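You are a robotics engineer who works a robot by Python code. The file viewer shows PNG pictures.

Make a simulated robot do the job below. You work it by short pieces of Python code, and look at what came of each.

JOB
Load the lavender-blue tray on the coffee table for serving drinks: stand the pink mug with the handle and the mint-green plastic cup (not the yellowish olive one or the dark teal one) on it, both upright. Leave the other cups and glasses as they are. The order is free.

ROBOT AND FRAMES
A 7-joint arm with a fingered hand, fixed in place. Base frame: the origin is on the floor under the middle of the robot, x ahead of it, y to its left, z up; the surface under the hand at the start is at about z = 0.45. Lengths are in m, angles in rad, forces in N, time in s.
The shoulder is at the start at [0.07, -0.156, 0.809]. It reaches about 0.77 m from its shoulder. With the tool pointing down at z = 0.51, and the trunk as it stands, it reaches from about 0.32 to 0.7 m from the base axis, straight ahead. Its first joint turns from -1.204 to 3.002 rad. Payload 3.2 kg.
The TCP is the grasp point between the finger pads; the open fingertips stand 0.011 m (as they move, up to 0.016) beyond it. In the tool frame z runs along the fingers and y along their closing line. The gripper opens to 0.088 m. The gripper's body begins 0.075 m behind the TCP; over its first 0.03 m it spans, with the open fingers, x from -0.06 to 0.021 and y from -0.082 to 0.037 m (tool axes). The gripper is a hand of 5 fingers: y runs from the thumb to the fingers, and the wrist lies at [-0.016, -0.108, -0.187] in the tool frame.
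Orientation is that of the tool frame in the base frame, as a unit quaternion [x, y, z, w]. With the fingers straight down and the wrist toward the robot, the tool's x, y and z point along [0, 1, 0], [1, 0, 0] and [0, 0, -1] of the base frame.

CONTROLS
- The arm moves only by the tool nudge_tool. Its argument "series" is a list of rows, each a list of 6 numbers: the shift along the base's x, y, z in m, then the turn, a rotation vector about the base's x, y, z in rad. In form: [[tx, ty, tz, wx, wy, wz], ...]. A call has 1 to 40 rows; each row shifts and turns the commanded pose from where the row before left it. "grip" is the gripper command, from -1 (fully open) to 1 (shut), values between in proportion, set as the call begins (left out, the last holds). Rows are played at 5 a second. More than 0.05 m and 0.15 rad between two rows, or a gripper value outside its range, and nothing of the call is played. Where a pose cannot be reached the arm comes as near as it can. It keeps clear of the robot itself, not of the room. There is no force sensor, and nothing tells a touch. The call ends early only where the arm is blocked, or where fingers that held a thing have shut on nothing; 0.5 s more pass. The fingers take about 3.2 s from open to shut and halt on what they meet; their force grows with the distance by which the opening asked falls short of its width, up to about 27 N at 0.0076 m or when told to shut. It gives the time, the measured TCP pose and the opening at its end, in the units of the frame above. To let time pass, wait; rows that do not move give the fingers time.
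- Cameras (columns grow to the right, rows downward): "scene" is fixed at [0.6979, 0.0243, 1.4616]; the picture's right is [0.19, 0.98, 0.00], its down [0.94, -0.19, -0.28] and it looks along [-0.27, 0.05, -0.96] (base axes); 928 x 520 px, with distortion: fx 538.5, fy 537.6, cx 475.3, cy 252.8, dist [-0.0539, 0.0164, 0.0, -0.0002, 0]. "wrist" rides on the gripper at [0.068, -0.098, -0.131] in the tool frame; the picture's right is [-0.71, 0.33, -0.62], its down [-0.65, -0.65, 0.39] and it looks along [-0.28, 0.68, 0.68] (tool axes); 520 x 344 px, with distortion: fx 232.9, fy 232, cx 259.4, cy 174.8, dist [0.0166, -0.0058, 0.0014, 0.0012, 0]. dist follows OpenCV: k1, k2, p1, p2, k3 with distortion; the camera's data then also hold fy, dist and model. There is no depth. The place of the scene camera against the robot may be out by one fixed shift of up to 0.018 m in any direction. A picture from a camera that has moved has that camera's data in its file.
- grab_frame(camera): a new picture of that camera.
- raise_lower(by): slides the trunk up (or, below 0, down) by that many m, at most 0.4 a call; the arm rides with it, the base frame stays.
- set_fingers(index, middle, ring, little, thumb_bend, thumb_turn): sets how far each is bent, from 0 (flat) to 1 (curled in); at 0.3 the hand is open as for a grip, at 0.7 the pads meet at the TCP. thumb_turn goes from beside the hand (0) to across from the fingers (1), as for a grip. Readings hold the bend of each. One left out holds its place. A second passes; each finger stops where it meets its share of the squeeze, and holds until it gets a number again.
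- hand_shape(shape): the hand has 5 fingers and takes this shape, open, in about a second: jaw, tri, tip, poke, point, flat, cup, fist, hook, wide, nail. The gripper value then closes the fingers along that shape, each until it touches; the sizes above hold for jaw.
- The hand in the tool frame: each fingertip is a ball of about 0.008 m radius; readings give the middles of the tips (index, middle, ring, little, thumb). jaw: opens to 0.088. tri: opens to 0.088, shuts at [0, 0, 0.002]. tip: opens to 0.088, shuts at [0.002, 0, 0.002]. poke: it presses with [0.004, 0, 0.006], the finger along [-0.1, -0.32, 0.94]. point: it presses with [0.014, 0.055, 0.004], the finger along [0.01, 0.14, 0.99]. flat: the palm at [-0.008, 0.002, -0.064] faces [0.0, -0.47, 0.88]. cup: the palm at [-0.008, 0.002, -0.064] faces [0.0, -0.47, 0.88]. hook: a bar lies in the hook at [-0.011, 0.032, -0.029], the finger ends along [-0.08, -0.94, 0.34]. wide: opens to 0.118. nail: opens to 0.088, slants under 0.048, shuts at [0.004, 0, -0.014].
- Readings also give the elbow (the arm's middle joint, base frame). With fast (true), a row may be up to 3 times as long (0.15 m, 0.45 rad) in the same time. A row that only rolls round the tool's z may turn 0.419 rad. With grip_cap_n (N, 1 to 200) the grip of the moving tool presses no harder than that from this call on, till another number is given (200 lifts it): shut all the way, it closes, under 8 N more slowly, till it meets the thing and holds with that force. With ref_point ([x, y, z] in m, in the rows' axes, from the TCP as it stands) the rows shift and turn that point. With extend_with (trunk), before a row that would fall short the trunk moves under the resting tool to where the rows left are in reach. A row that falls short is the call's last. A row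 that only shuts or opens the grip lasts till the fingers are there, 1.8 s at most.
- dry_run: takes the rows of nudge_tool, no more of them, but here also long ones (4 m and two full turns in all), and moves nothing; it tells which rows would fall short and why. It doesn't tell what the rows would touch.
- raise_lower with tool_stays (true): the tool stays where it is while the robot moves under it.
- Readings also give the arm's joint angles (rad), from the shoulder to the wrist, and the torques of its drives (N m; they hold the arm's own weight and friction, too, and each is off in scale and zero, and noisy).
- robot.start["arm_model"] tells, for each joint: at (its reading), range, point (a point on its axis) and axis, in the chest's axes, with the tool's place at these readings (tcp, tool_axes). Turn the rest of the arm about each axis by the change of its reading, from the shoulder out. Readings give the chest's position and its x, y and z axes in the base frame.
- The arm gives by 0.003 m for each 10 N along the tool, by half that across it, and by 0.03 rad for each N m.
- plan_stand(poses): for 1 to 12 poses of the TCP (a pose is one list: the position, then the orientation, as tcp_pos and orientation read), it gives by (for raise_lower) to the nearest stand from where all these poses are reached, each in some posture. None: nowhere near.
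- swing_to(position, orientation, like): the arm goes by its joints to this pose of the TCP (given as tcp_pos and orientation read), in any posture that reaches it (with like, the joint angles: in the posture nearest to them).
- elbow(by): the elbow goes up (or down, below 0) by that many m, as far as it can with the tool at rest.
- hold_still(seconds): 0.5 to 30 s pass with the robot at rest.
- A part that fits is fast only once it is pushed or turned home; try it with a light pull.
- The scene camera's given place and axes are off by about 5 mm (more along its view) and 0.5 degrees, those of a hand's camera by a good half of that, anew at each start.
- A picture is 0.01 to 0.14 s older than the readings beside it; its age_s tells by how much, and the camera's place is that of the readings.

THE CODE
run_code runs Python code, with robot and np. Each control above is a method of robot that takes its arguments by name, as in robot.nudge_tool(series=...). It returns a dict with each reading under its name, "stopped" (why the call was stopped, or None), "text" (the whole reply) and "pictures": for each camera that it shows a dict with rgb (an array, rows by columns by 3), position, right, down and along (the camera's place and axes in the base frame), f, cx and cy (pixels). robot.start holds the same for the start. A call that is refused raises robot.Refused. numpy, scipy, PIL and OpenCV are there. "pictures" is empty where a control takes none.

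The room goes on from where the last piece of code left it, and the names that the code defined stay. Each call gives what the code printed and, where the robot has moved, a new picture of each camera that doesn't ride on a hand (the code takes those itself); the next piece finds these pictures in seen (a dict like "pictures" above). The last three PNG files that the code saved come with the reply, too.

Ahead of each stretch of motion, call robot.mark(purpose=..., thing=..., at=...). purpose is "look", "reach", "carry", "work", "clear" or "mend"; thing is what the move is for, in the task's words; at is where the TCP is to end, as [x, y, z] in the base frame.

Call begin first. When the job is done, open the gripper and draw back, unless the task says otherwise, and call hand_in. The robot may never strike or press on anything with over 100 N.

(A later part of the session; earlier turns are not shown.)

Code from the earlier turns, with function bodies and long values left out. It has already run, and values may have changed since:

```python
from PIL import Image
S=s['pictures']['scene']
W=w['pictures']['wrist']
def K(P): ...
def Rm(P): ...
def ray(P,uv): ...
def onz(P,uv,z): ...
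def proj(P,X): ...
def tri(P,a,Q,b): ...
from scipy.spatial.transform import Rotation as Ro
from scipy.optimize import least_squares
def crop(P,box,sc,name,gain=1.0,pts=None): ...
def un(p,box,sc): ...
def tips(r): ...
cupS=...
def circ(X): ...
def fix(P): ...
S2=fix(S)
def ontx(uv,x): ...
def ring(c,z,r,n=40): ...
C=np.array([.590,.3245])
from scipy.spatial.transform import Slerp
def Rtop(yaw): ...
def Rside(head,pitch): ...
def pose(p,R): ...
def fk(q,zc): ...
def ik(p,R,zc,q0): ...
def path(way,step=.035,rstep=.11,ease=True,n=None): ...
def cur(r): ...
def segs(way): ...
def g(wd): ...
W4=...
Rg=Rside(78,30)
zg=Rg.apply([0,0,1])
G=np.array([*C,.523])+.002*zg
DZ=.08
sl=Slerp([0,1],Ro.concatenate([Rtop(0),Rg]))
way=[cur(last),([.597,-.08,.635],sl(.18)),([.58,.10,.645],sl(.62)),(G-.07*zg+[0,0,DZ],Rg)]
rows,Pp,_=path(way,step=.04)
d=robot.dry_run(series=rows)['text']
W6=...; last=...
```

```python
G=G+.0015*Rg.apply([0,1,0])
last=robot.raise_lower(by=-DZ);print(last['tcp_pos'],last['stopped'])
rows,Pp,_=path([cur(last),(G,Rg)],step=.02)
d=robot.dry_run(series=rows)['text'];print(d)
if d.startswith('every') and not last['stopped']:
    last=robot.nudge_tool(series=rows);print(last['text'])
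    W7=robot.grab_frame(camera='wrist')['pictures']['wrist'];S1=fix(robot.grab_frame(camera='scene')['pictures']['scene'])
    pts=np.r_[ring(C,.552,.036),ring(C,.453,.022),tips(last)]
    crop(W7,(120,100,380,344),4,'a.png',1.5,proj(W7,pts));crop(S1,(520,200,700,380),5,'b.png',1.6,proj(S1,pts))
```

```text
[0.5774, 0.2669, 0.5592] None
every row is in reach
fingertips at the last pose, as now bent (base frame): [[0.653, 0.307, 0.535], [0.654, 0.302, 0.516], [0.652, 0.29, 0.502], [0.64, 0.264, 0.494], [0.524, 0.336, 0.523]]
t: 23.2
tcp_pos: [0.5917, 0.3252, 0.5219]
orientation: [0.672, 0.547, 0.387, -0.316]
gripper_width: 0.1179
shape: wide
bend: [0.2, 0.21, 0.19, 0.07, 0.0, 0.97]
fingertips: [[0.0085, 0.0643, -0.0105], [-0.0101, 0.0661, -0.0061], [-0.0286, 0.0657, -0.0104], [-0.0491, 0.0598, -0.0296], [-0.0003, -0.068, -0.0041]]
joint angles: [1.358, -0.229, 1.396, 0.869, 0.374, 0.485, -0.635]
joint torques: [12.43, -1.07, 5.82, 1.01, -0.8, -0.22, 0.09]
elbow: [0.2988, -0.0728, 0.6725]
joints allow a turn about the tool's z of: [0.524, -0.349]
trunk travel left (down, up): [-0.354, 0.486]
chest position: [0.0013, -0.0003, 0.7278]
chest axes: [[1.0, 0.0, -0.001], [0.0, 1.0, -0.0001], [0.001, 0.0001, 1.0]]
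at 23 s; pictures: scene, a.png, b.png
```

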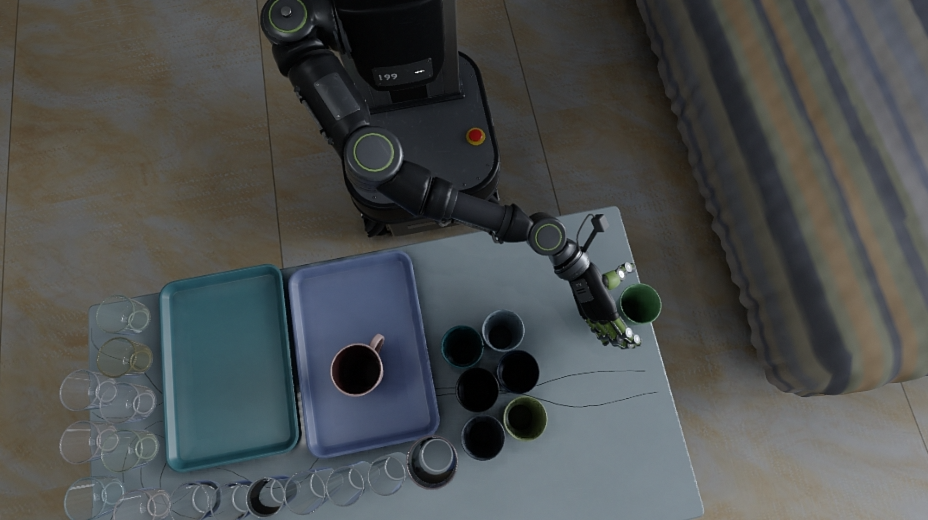

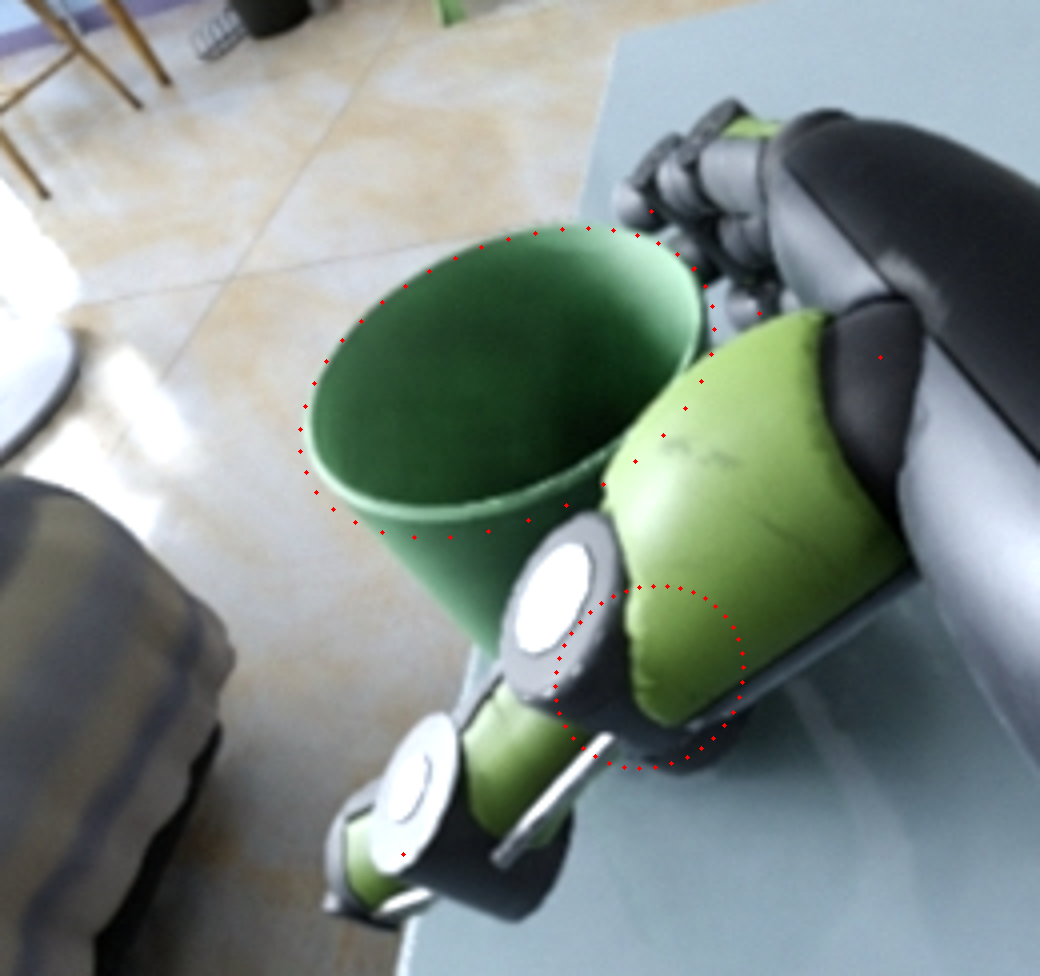

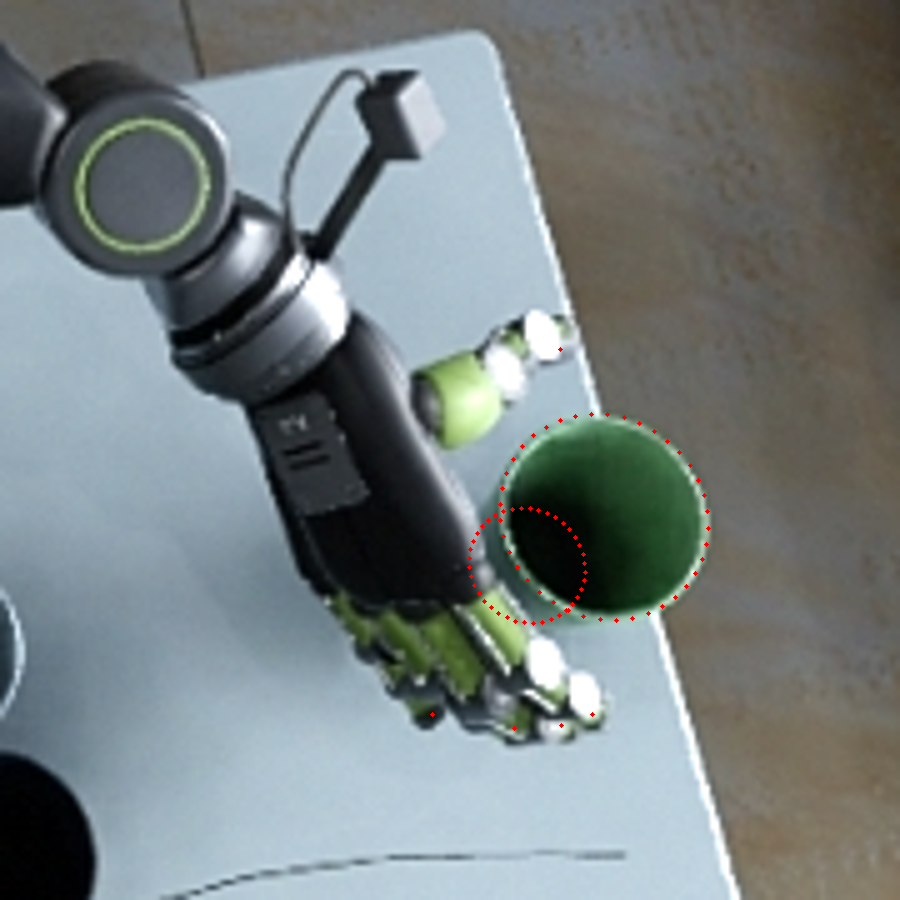

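```python
last=robot.nudge_tool(series=[[.0008,.003,0,0,0,0]]+[[0]*6]*7,grip=g(.054),grip_cap_n=9);print(last['text'])
GC=last
W8=robot.grab_frame(camera='wrist')['pictures']['wrist'];S1=fix(robot.grab_frame(camera='scene')['pictures']['scene'])
pts=np.r_[ring(C,.552,.036),ring(C,.453,.022),tips(last)]
crop(W8,(120,100,380,344),4,'a.png',1.5,proj(W8,pts));crop(S1,(520,200,700,380),5,'b.png',1.6,proj(S1,pts))
```

```text
t: 25.3
tcp_pos: [0.5926, 0.3283, 0.5219]
orientation: [0.672, 0.546, 0.388, -0.315]
gripper_width: 0.0628
shape: wide
bend: [0.43, 0.47, 0.49, 0.49, 0.38, 0.99]
fingertips: [[0.009, 0.0369, 0.0022], [-0.0104, 0.0334, 0.0042], [-0.0277, 0.0311, 0.0007], [-0.0445, 0.0322, -0.0139], [0.0002, -0.0433, 0.003]]
joint angles: [1.358, -0.248, 1.395, 0.84, 0.384, 0.476, -0.642]
joint torques: [12.71, -1.72, 5.49, 0.68, -0.71, -0.32, 0.07]
elbow: [0.298, -0.0696, 0.6747]
joints allow a turn about the tool's z of: [0.349, -0.349]
trunk travel left (down, up): [-0.354, 0.486]
chest position: [0.0013, -0.0003, 0.7278]
chest axes: [[1.0, 0.0, -0.001], [0.0, 1.0, -0.0001], [0.001, 0.0001, 1.0]]
at 25 s; pictures: scene, a.png, b.png
```

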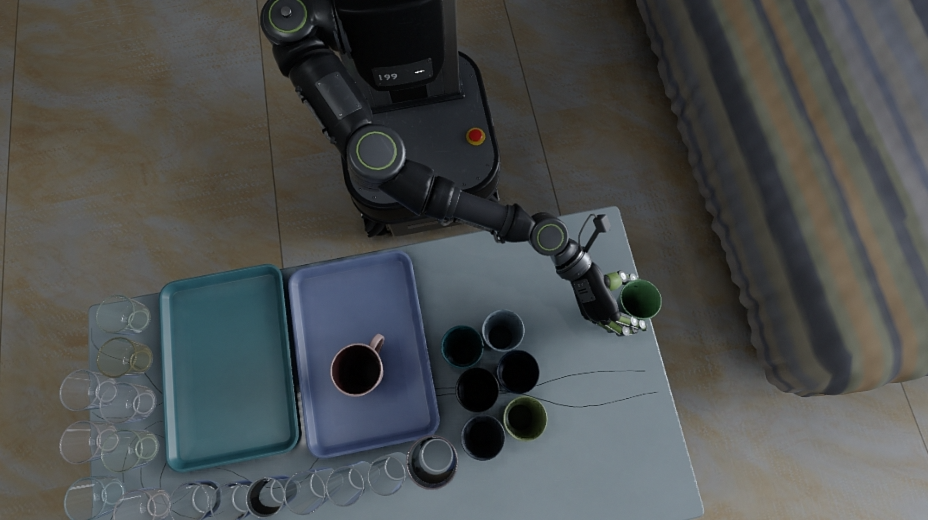

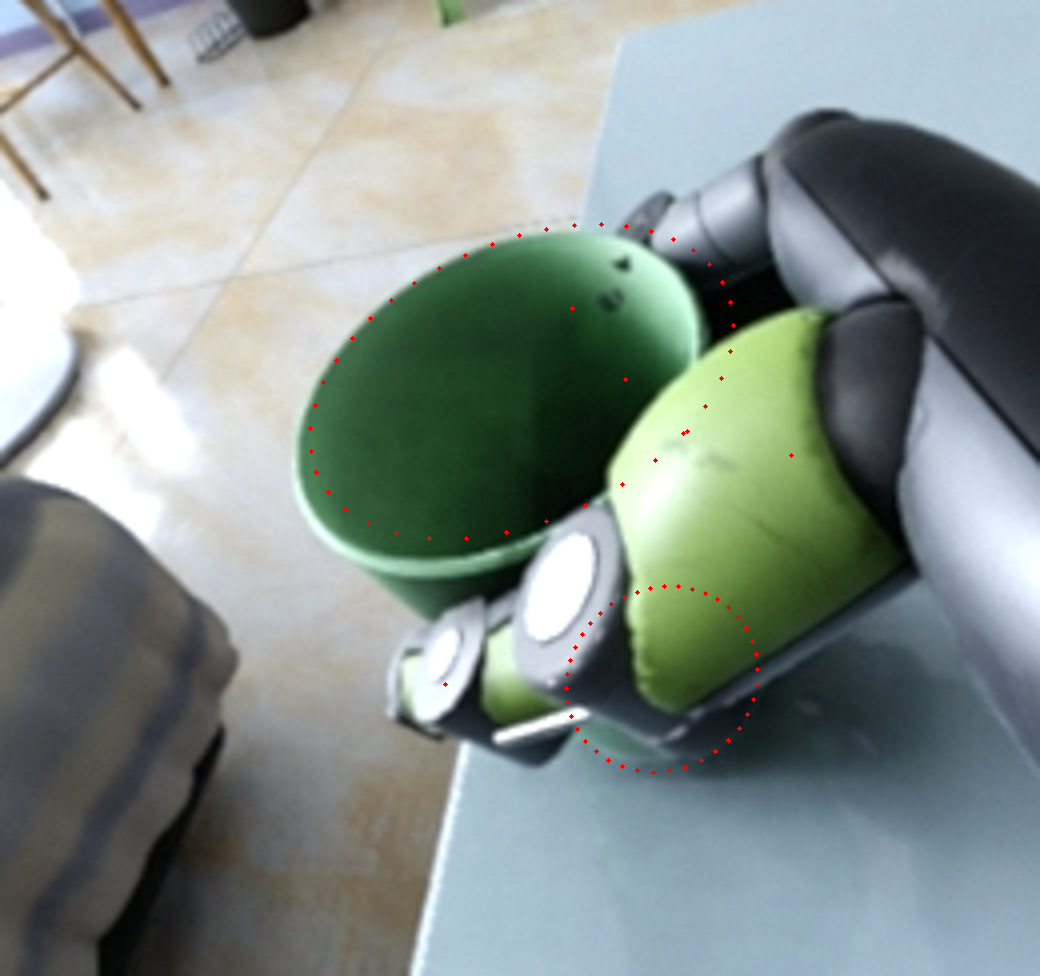

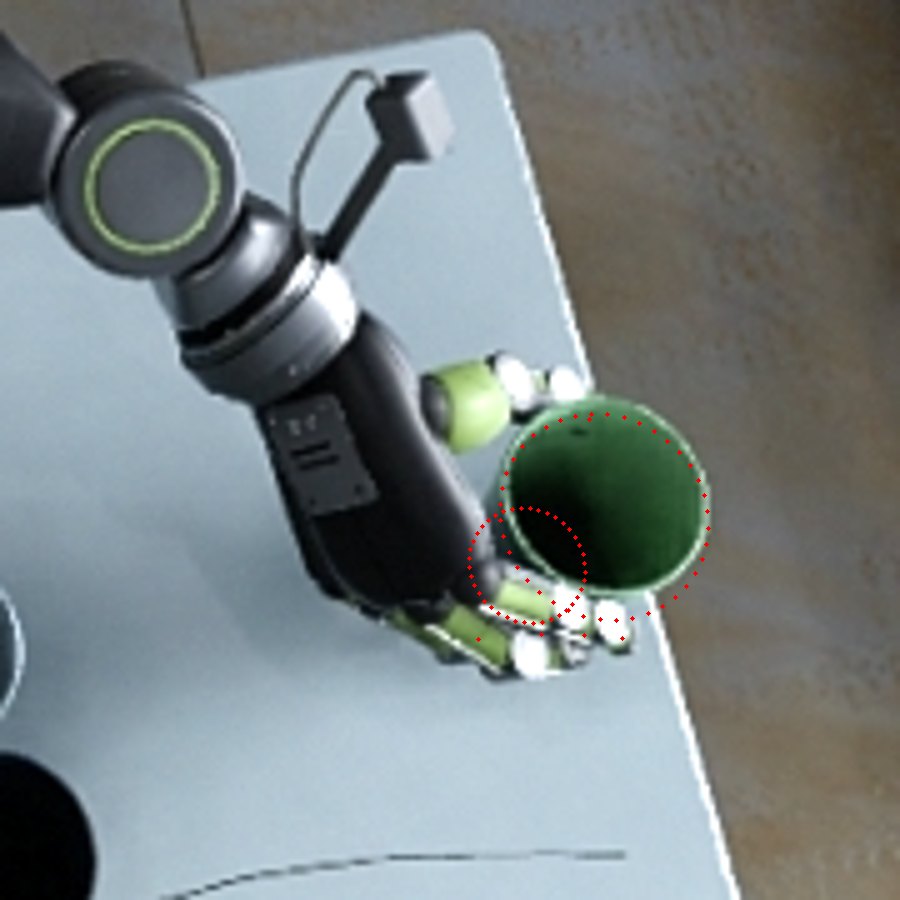

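```python
robot.mark(purpose='carry',thing='mint-green plastic cup',at=[.48,-.195,.526])
p=cur(last)[0]
rows,Pp,_=path([cur(last),(p+[-.003,-.005,.035],Rg),([.572,.275,.62],Rg)],step=.028)
d=robot.dry_run(series=rows)['text'];print(d)
if d.startswith('every'):
    last=robot.nudge_tool(series=rows);print(last['text'])
    W9=robot.grab_frame(camera='wrist')['pictures']['wrist'];S9=fix(robot.grab_frame(camera='scene')['pictures']['scene'])
    dl=cur(last)[0]-p
    pts=np.r_[ring(C-[.006,0],.552,.036),ring(C-[.006,0],.453,.022),ring(C-[.006,0],.475,.028)]+dl
    crop(W9,(120,100,380,344),4,'a.png',1.5,proj(W9,pts));crop(S9,(560,230,680,350),8,'b.png',1.8,proj(S9,pts))
```

```text
every row is in reach
fingertips at the last pose, as now bent (base frame): [[0.609, 0.274, 0.626], [0.604, 0.267, 0.609], [0.6, 0.256, 0.595], [0.596, 0.235, 0.588], [0.53, 0.287, 0.618]]
t: 27.3
tcp_pos: [0.5716, 0.2748, 0.6209]
orientation: [0.672, 0.546, 0.388, -0.315]
gripper_width: 0.0669
shape: wide
bend: [0.48, 0.47, 0.49, 0.52, 0.41, 0.99]
fingertips: [[0.0092, 0.0335, 0.0015], [-0.01, 0.0345, 0.0028], [-0.0277, 0.0311, 0.0007], [-0.0438, 0.03, -0.0127], [-0.0005, -0.0407, 0.0025]]
joint angles: [1.573, 0.094, 1.478, 1.382, 0.562, 0.695, -0.71]
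joint torques: [13.27, -0.21, 7.93, 0.08, -0.84, -0.48, 0.05]
elbow: [0.3225, -0.1526, 0.7263]
joints allow a turn about the tool's z of: [1.222, -1.745]
trunk travel left (down, up): [-0.354, 0.486]
chest position: [-0.0008, -0.0002, 0.7296]
chest axes: [[1.0, 0.0, -0.0011], [0.0, 1.0, 0.0001], [0.0011, -0.0001, 1.0]]
at 27 s; pictures: scene, a.png, b.png
```

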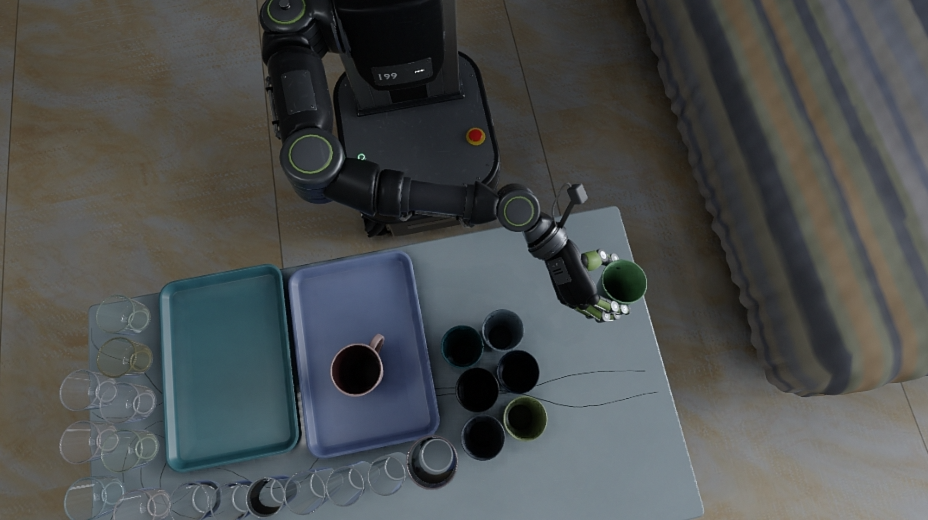

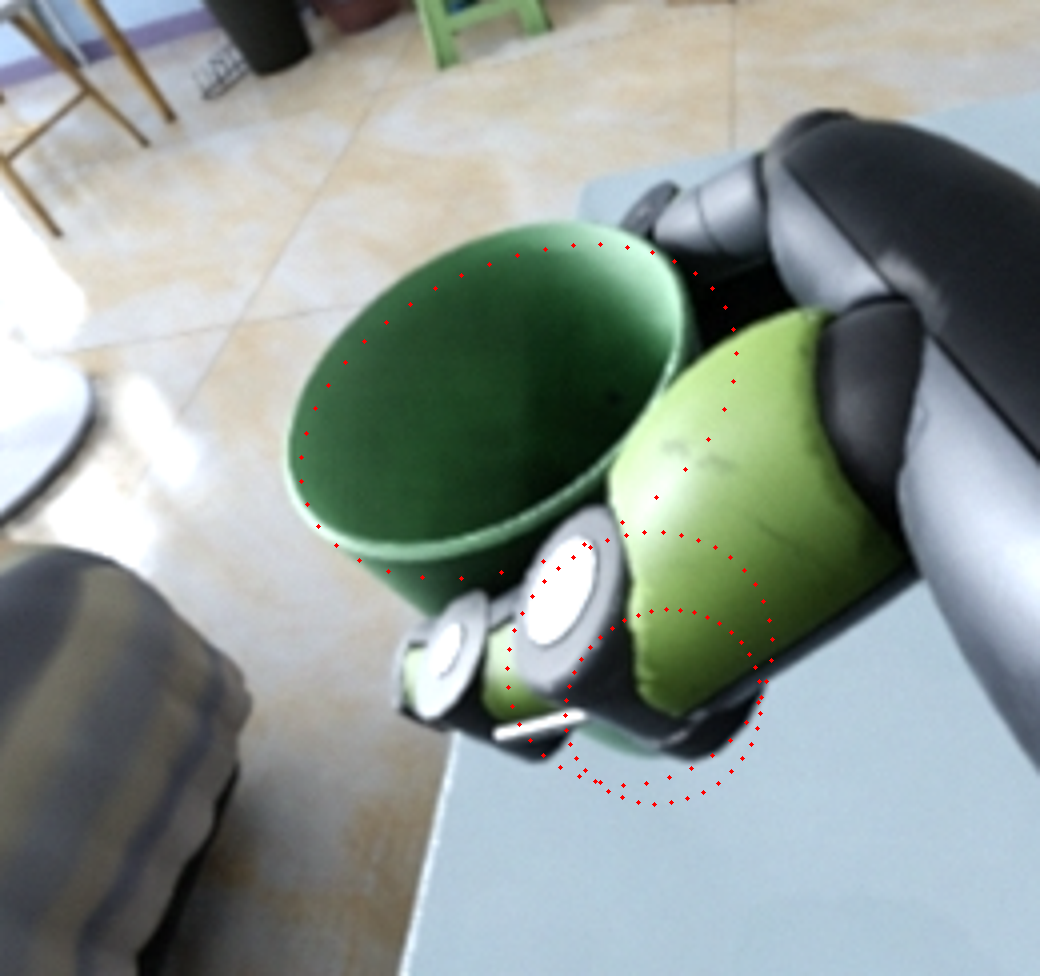

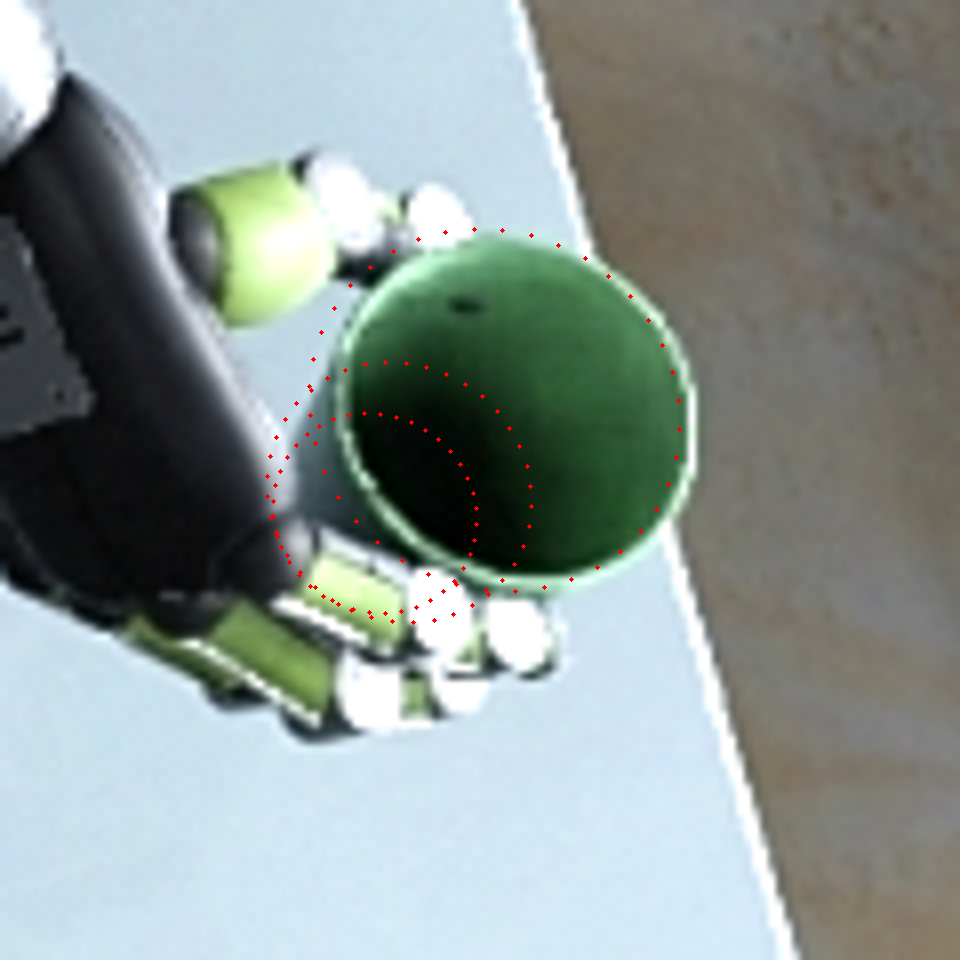

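```python
rw=un([(550,222),(620,231),(670,265),(692,330),(670,395),(615,467),(520,528),(430,560),(350,550),(300,510),(285,460),(310,375),(380,295),(460,245)],(120,100),4)
rs=un([(495,234),(580,255),(660,325),(697,420),(675,510),(610,572),(530,590),(440,560),(365,490),(336,400),(360,312),(420,256)],(560,230),8)
def fitrim(obs,c0,r=.0355):
    def f(x):
        n=np.array([x[3],x[4],1.]);n/=np.linalg.norm(n);out=[]
        for k,(P,uv,w_) in enumerate(obs):
            c=x[:3]+(np.r_[x[5:7],0] if k else 0)
            d=ray(P,uv);t=((c-P['position'])@n)/(d@n);X=P['position']+d*t[:,None]
            out+=list(w_*(np.linalg.norm(X-c,axis=1)-r))
        return np.r_[out,.5*x[5:7]]
    s=least_squares(f,np.r_[c0,0,0,0,0]);return s.x,np.std(s.fun)
print(fitrim([(W9,rw,1),(S9,rs,1)],cur(last)[0]+[0,0,.03]),cur(last)[0])
r7=un([(580,224),(650,235),(695,270),(706,315),(685,375),(610,457),(520,503),(430,520),(350,505),(312,460),(306,420),(335,350),(400,290),(480,245)],(120,100),4)
print(fitrim([(W7,r7,1),(S2,cupS,1)],np.r_[C,.552]))
import time;time.sleep(1)
r_=robot.grab_frame(camera='wrist');W10=r_['pictures']['wrist'];print(r_['text'][:300])
crop(W10,(120,100,380,344),4,'a.png',1.5,rw)
```

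```text
(array([ 0.5658,  0.2764,  0.6533, -0.0606,  0.0645, -0.0012, -0.0019]), np.float64(0.00034753767493127865)) [0.5716 0.2748 0.6209]
(array([ 0.5916,  0.3248,  0.5527,  0.017 ,  0.0226, -0.0012,  0.0001]), np.float64(0.0003763664509994491))
taken
at 27 s; pictures: a.png
```

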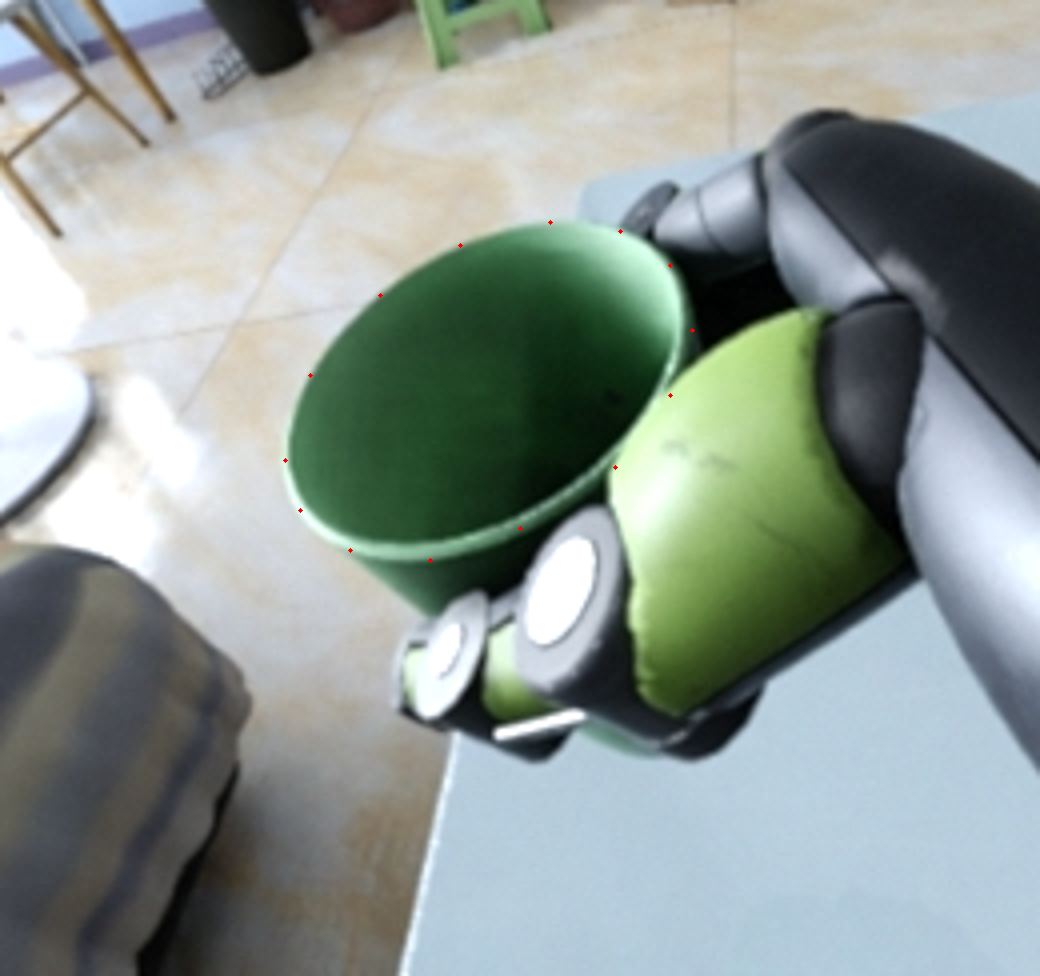

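```python
h=[tri(S2,(525,417),W6,(432.5,150.5)),tri(S2,(503,330),W,un((545,125),(180,120),5))];print(h)
tealW=un([(150,38),(190,85),(203,130),(180,165),(120,183),(50,180),(0,170)],(0,0),2)
for z in(.55,.56,.57):print(z,circ(onz(W4,tealW,z)),onz(S2,[(462,345)],z))
Rp=Ro.from_rotvec([.05,.065,0])*Rg
way=[cur(last),([.53,.14,.66],Ro.from_rotvec([.02,.025,0])*Rg),([.505,-.04,.655],Rp),([.483,-.175,.59],Rp),([.48,-.195,.535],Rp)]
rows,Pp,_=path(way,step=.032)
d=robot.dry_run(series=rows)['text'];print(d)
if d.startswith('every') and max(a[0][2] for a in h)<.572:
    last=robot.nudge_tool(series=rows);print(last['text'])
    W11=robot.grab_frame(camera='wrist')['pictures']['wrist'];S11=fix(robot.grab_frame(camera='scene')['pictures']['scene'])
    crop(W11,(120,100,380,344),4,'a.png',1.5,rw);crop(S11,(260,230,420,410),6,'b.png',1.8)
```

```text
[(array([0.7351, 0.0889, 0.5517]), array([0.7347, 0.0882, 0.5517])), (array([0.59  , 0.0829, 0.5552]), array([0.5967, 0.1009, 0.5557]))]
0.55 (array([0.6043, 0.0117]), np.float64(0.03510017258052118), np.float64(0.00023599675136083323)) [[0.6007 0.0106 0.55  ]]
0.56 (array([0.5976, 0.0042]), np.float64(0.0325437142716722), np.float64(0.00021880834995071554)) [[0.6018 0.0106 0.56  ]]
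0.57 (array([ 0.5908, -0.0034]), np.float64(0.0299872559628137), np.float64(0.00020161994854060397)) [[0.603  0.0107 0.57  ]]
every row is in reach
fingertips at the last pose, as now bent (base frame): [[0.515, -0.196, 0.538], [0.512, -0.203, 0.521], [0.506, -0.213, 0.506], [0.501, -0.232, 0.498], [0.441, -0.183, 0.535]]
t: 32.1
tcp_pos: [0.4802, -0.1942, 0.5341]
orientation: [0.678, 0.524, 0.381, -0.347]
gripper_width: 0.0601
shape: wide
bend: [0.44, 0.47, 0.49, 0.52, 0.4, 0.98]
fingertips: [[0.0098, 0.0361, 0.0018], [-0.0103, 0.0329, 0.0029], [-0.0276, 0.0301, -0.0001], [-0.0438, 0.03, -0.0127], [-0.0001, -0.0426, 0.003]]
joint angles: [2.0, 1.73, 0.81, 1.993, 2.442, 0.368, -3.025]
joint torques: [5.3, -3.51, 7.68, 2.06, 0.18, -0.54, 0.12]
elbow: [0.0618, -0.4039, 0.7038]
joints allow a turn about the tool's z of: [0.0, 0.0]
trunk travel left (down, up): [-0.354, 0.486]
chest position: [0.0, -0.0013, 0.7291]
chest axes: [[1.0, 0.0, -0.0003], [0.0, 1.0, 0.0017], [0.0003, -0.0017, 1.0]]
at 32 s; pictures: scene, a.png, b.png
```

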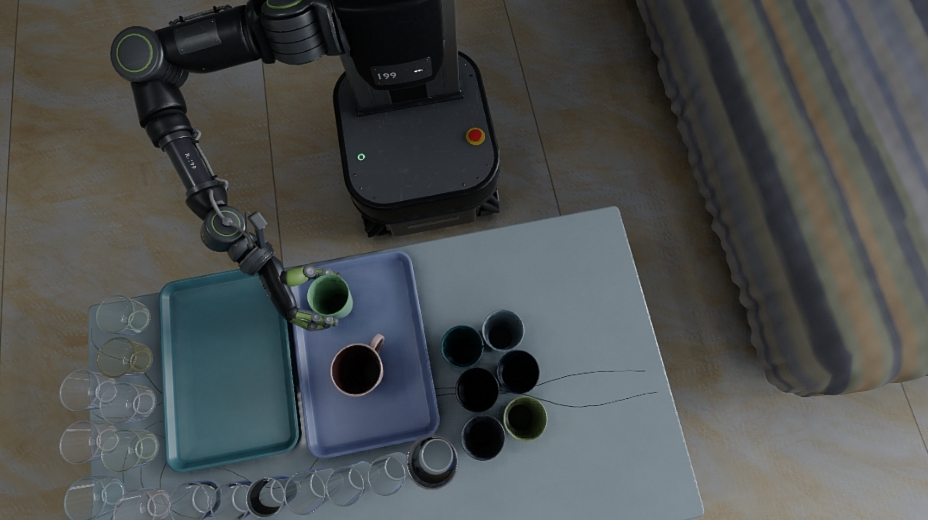

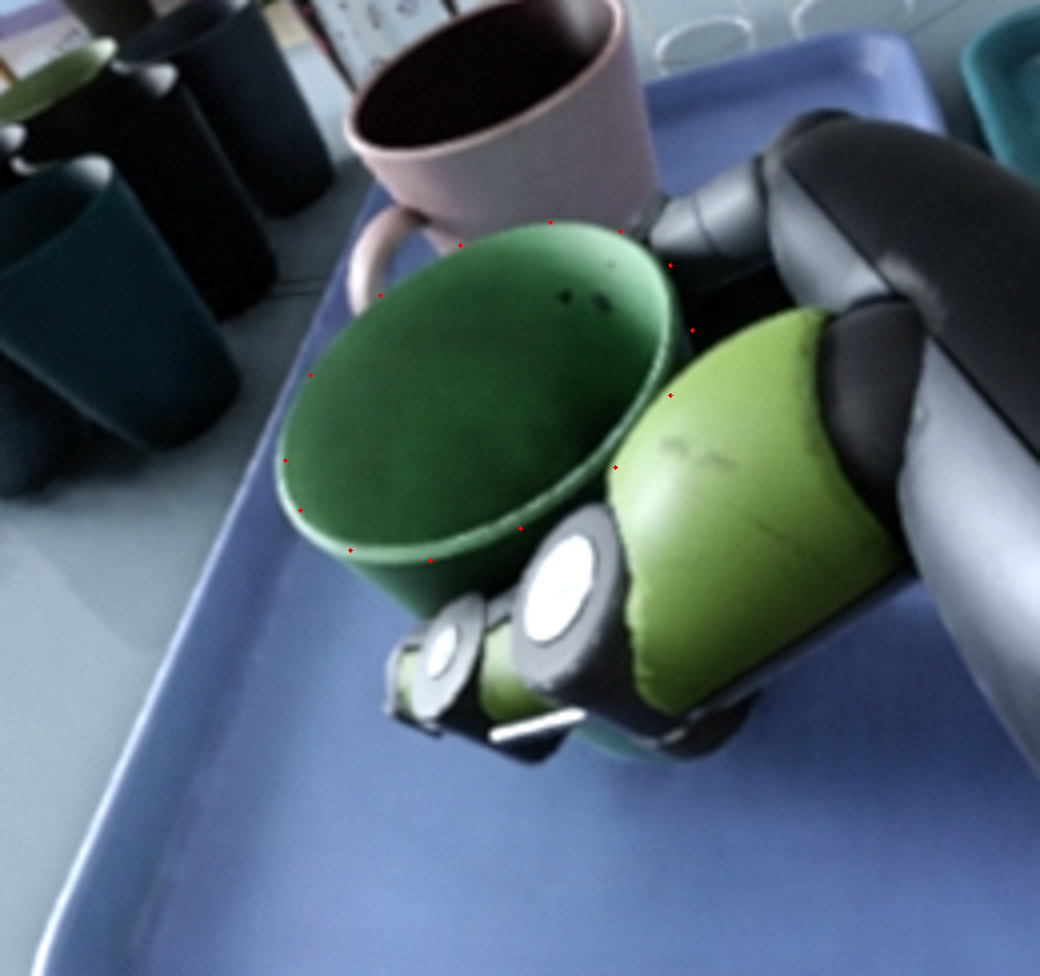

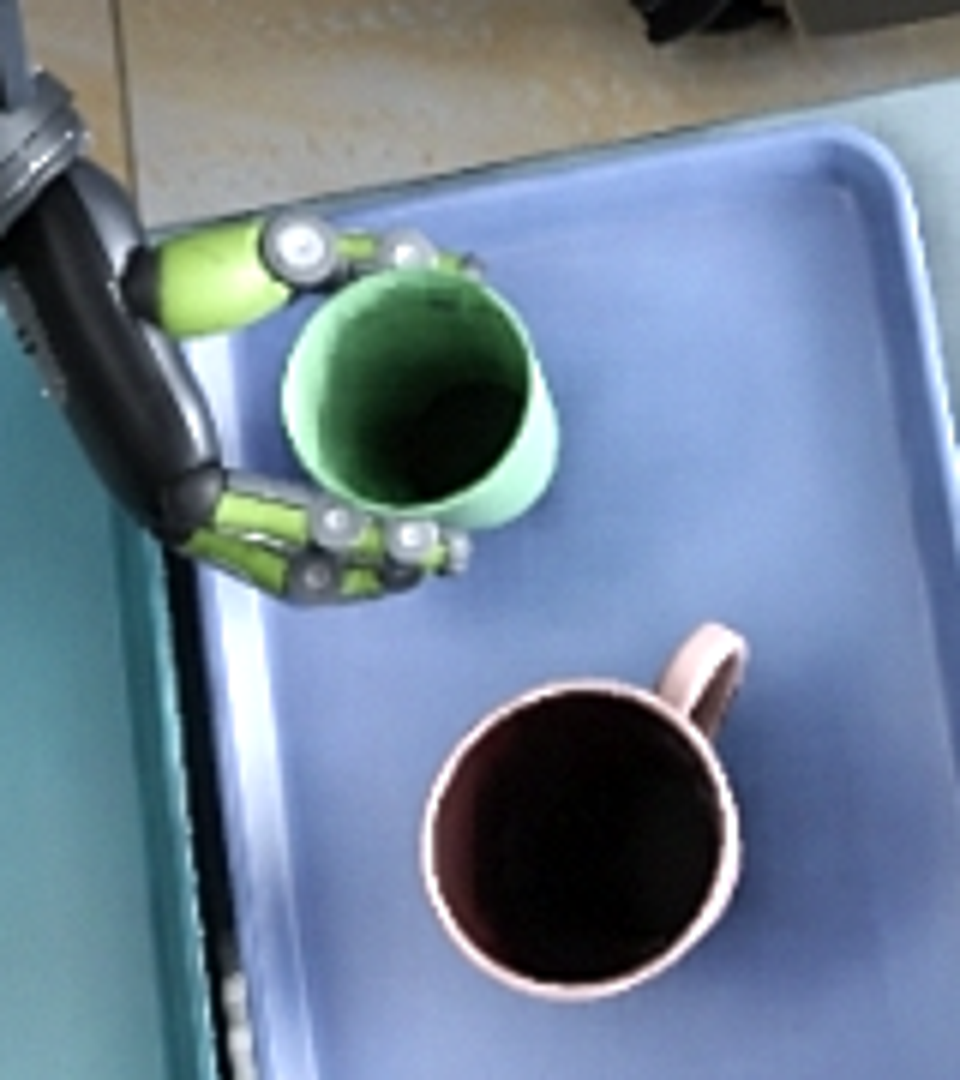

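```python
rw2=un([(550,222),(615,230),(662,265),(678,325),(660,390),(610,460),(520,528),(420,562),(345,553),(295,515),(276,460),(302,378),(375,298),(460,247)],(120,100),4)
rs2=un([(415,266),(480,285),(523,330),(537,390),(518,455),(470,500),(405,517),(340,500),(297,455),(282,395),(302,325),(350,283)],(260,230),6)
x,e=fitrim([(W11,rw2,1),(S11,rs2,1)],cur(last)[0]+[0,0,.03]);print(x,e)
down=[[0,0,-.004,0,0,0],[0,0,-.004,0,0,0],[0,0,-.002,0,0,0],[0,0,-.0015,0,0,0]]
d=robot.dry_run(series=down+[[-.012,-.06,.04,0,0,0],[-.005,-.03,.08,0,0,0]])['text'];print(d)
if d.startswith('every') and np.hypot(x[3],x[4])<.1:
    last=robot.nudge_tool(series=down);print(last['text'])
    W12=robot.grab_frame(camera='wrist')['pictures']['wrist']
    crop(W12,(120,100,380,344),4,'a.png',1.5,rw2)
```

```text
[ 0.475  -0.1931  0.5687  0.0192  0.0437  0.001  -0.0032] 0.0006082386982259029
every row is in reach
fingertips at the last pose, as now bent (base frame): [[0.5, -0.286, 0.647], [0.494, -0.293, 0.629], [0.488, -0.302, 0.615], [0.484, -0.322, 0.607], [0.422, -0.273, 0.644]]
t: 33.2
tcp_pos: [0.4794, -0.1947, 0.5222]
orientation: [0.678, 0.524, 0.381, -0.347]
gripper_width: 0.0602
shape: wide
bend: [0.44, 0.47, 0.49, 0.52, 0.4, 0.99]
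fingertips: [[0.0098, 0.0361, 0.0018], [-0.0103, 0.0329, 0.0029], [-0.0276, 0.0301, -0.0001], [-0.0438, 0.03, -0.0127], [-0.0001, -0.0426, 0.003]]
joint angles: [2.21, 1.752, 0.59, 1.976, 2.403, 0.374, -3.028]
joint torques: [5.3, -4.44, 7.81, 2.11, 0.21, -0.44, 0.11]
elbow: [0.0575, -0.4018, 0.6927]
joints allow a turn about the tool's z of: [0.0, 0.0]
trunk travel left (down, up): [-0.354, 0.486]
chest position: [0.0, -0.0013, 0.7291]
chest axes: [[1.0, 0.0, -0.0002], [0.0, 1.0, 0.0018], [0.0002, -0.0018, 1.0]]
at 33 s; pictures: scene, a.png
```

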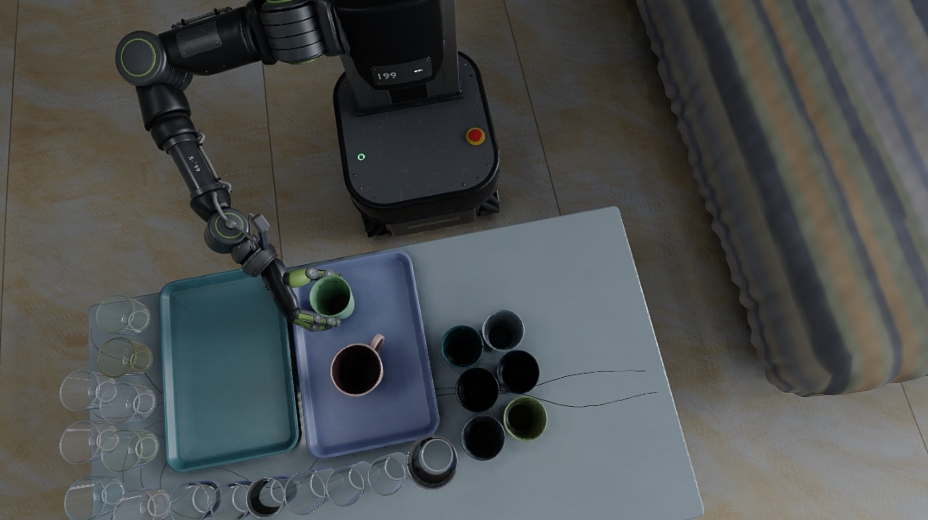

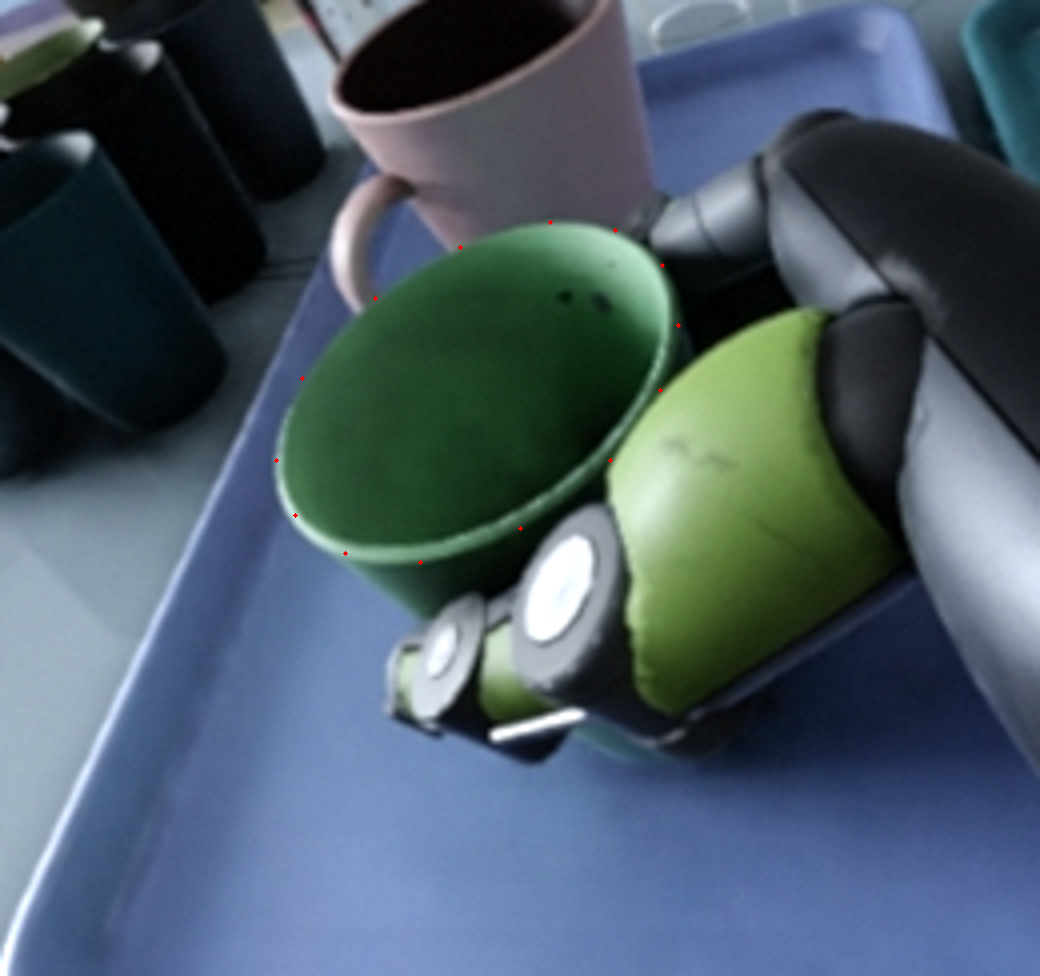

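```python
last=robot.nudge_tool(series=[[0,0,-.0015,0,0,0],[0,0,-.0012,0,0,0]]);print(last['text'])
W12=robot.grab_frame(camera='wrist')['pictures']['wrist']
crop(W12,(120,100,380,344),4,'a.png',1.5,rw2)
```

```text
t: 34.0
tcp_pos: [0.4815, -0.1948, 0.5216]
orientation: [0.678, 0.523, 0.381, -0.348]
gripper_width: 0.062
shape: wide
bend: [0.44, 0.47, 0.49, 0.52, 0.39, 0.99]
fingertips: [[0.0098, 0.0361, 0.0018], [-0.0101, 0.0331, 0.0037], [-0.0276, 0.0301, -0.0001], [-0.0438, 0.03, -0.0127], [-0.0001, -0.0426, 0.003]]
joint angles: [2.32, 1.777, 0.496, 1.969, 2.34, 0.393, -2.985]
joint torques: [4.18, -4.87, 5.91, 1.88, -0.23, -0.15, -0.03]
elbow: [0.0606, -0.4013, 0.6859]
joints allow a turn about the tool's z of: [0.0, 0.0]
trunk travel left (down, up): [-0.354, 0.486]
chest position: [0.0004, -0.0012, 0.7285]
chest axes: [[1.0, -0.0001, 0.0004], [0.0001, 1.0, 0.0018], [-0.0004, -0.0018, 1.0]]
at 34 s; pictures: scene, a.png
```

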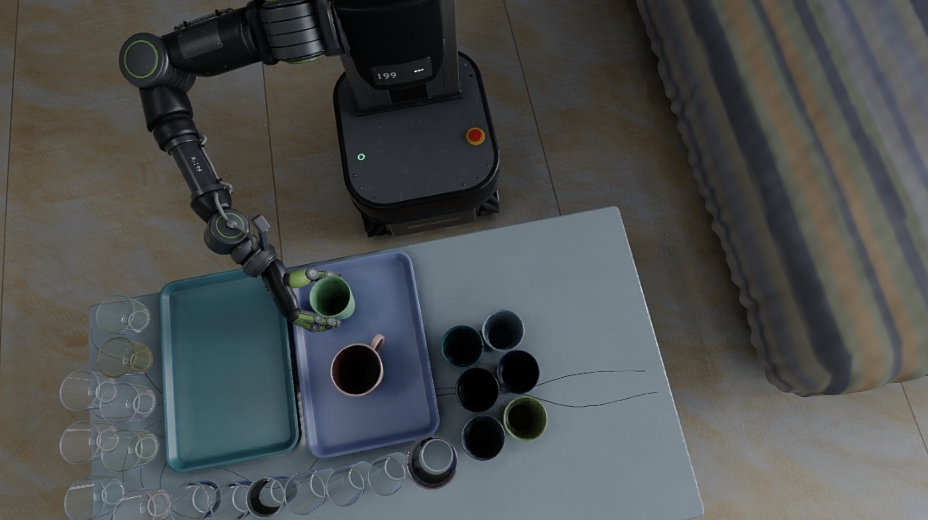

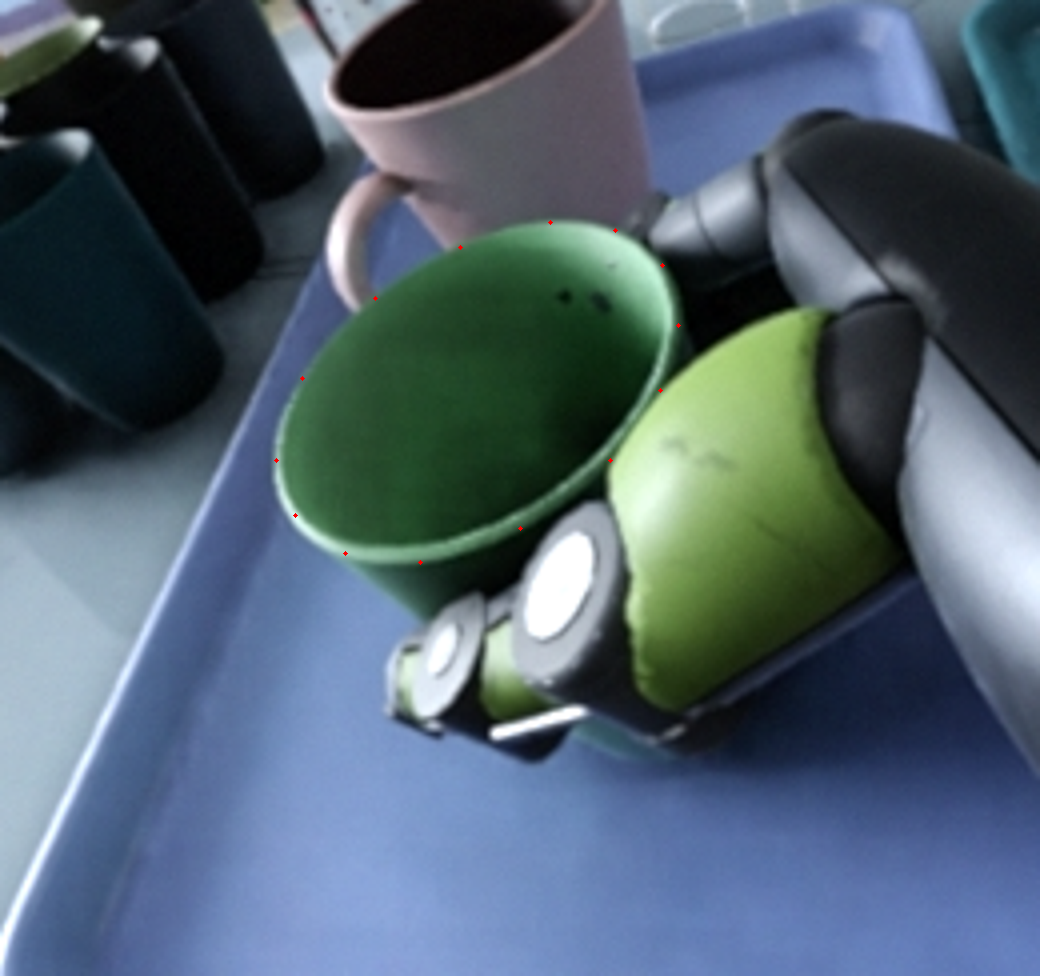

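```python
p,R=cur(last);E=p+[-.02,-.10,.12]
robot.mark(purpose='clear',thing='mint-green plastic cup',at=[float(v) for v in E])
rows,_,_=path([(p,R),(p+[-.014,-.055,.04],R),(E,R)],step=.028)
d=robot.dry_run(series=rows)['text'];print(d)
if d.startswith('every'):
    last=robot.nudge_tool(series=[[0]*6],grip=-1);print(last['tcp_pos'],last['gripper_width'])
    if last['gripper_width']>.1:
        last=robot.nudge_tool(series=rows);print(last['text'])
W13=robot.grab_frame(camera='wrist')['pictures']['wrist'];S13=fix(robot.grab_frame(camera='scene')['pictures']['scene'])
crop(W13,(0,0,520,344),2,'a.png',1.3);crop(S13,(270,230,570,500),4,'b.png',1.6)
df=np.abs(S13['rgb'].astype(int)-S['rgb'].astype(int));Image.fromarray(np.clip(df*4,0,255).astype(np.uint8)).save('c.png')
```

```text
every row is in reach
fingertips at the last pose, as now bent (base frame): [[0.497, -0.296, 0.644], [0.492, -0.302, 0.626], [0.485, -0.312, 0.612], [0.481, -0.332, 0.604], [0.419, -0.283, 0.641]]
[0.4806, -0.1947, 0.52] 0.111
t: 41.9
tcp_pos: [0.4598, -0.2936, 0.6397]
orientation: [0.679, 0.524, 0.38, -0.346]
gripper_width: 0.111
shape: wide
bend: [0.16, 0.2, 0.19, 0.07, 0.0, 0.96]
fingertips: [[0.0092, 0.0647, -0.009], [-0.0102, 0.0668, -0.0058], [-0.0278, 0.066, -0.0114], [-0.0489, 0.0596, -0.0309], [0.0002, -0.0683, -0.0043]]
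joint angles: [2.375, 1.97, 0.963, 1.843, 2.162, 0.97, -2.74]
joint torques: [4.58, -6.23, 7.36, 2.08, 0.64, -0.77, 0.01]
elbow: [0.0286, -0.3927, 0.6611]
joints allow a turn about the tool's z of: [2.269, -0.175]
trunk travel left (down, up): [-0.354, 0.486]
chest position: [0.001, -0.0016, 0.7275]
chest axes: [[1.0, 0.0, -0.0001], [0.0, 1.0, 0.0019], [0.0001, -0.0019, 1.0]]
at 42 s; pictures: scene, a.png, b.png, c.png
```

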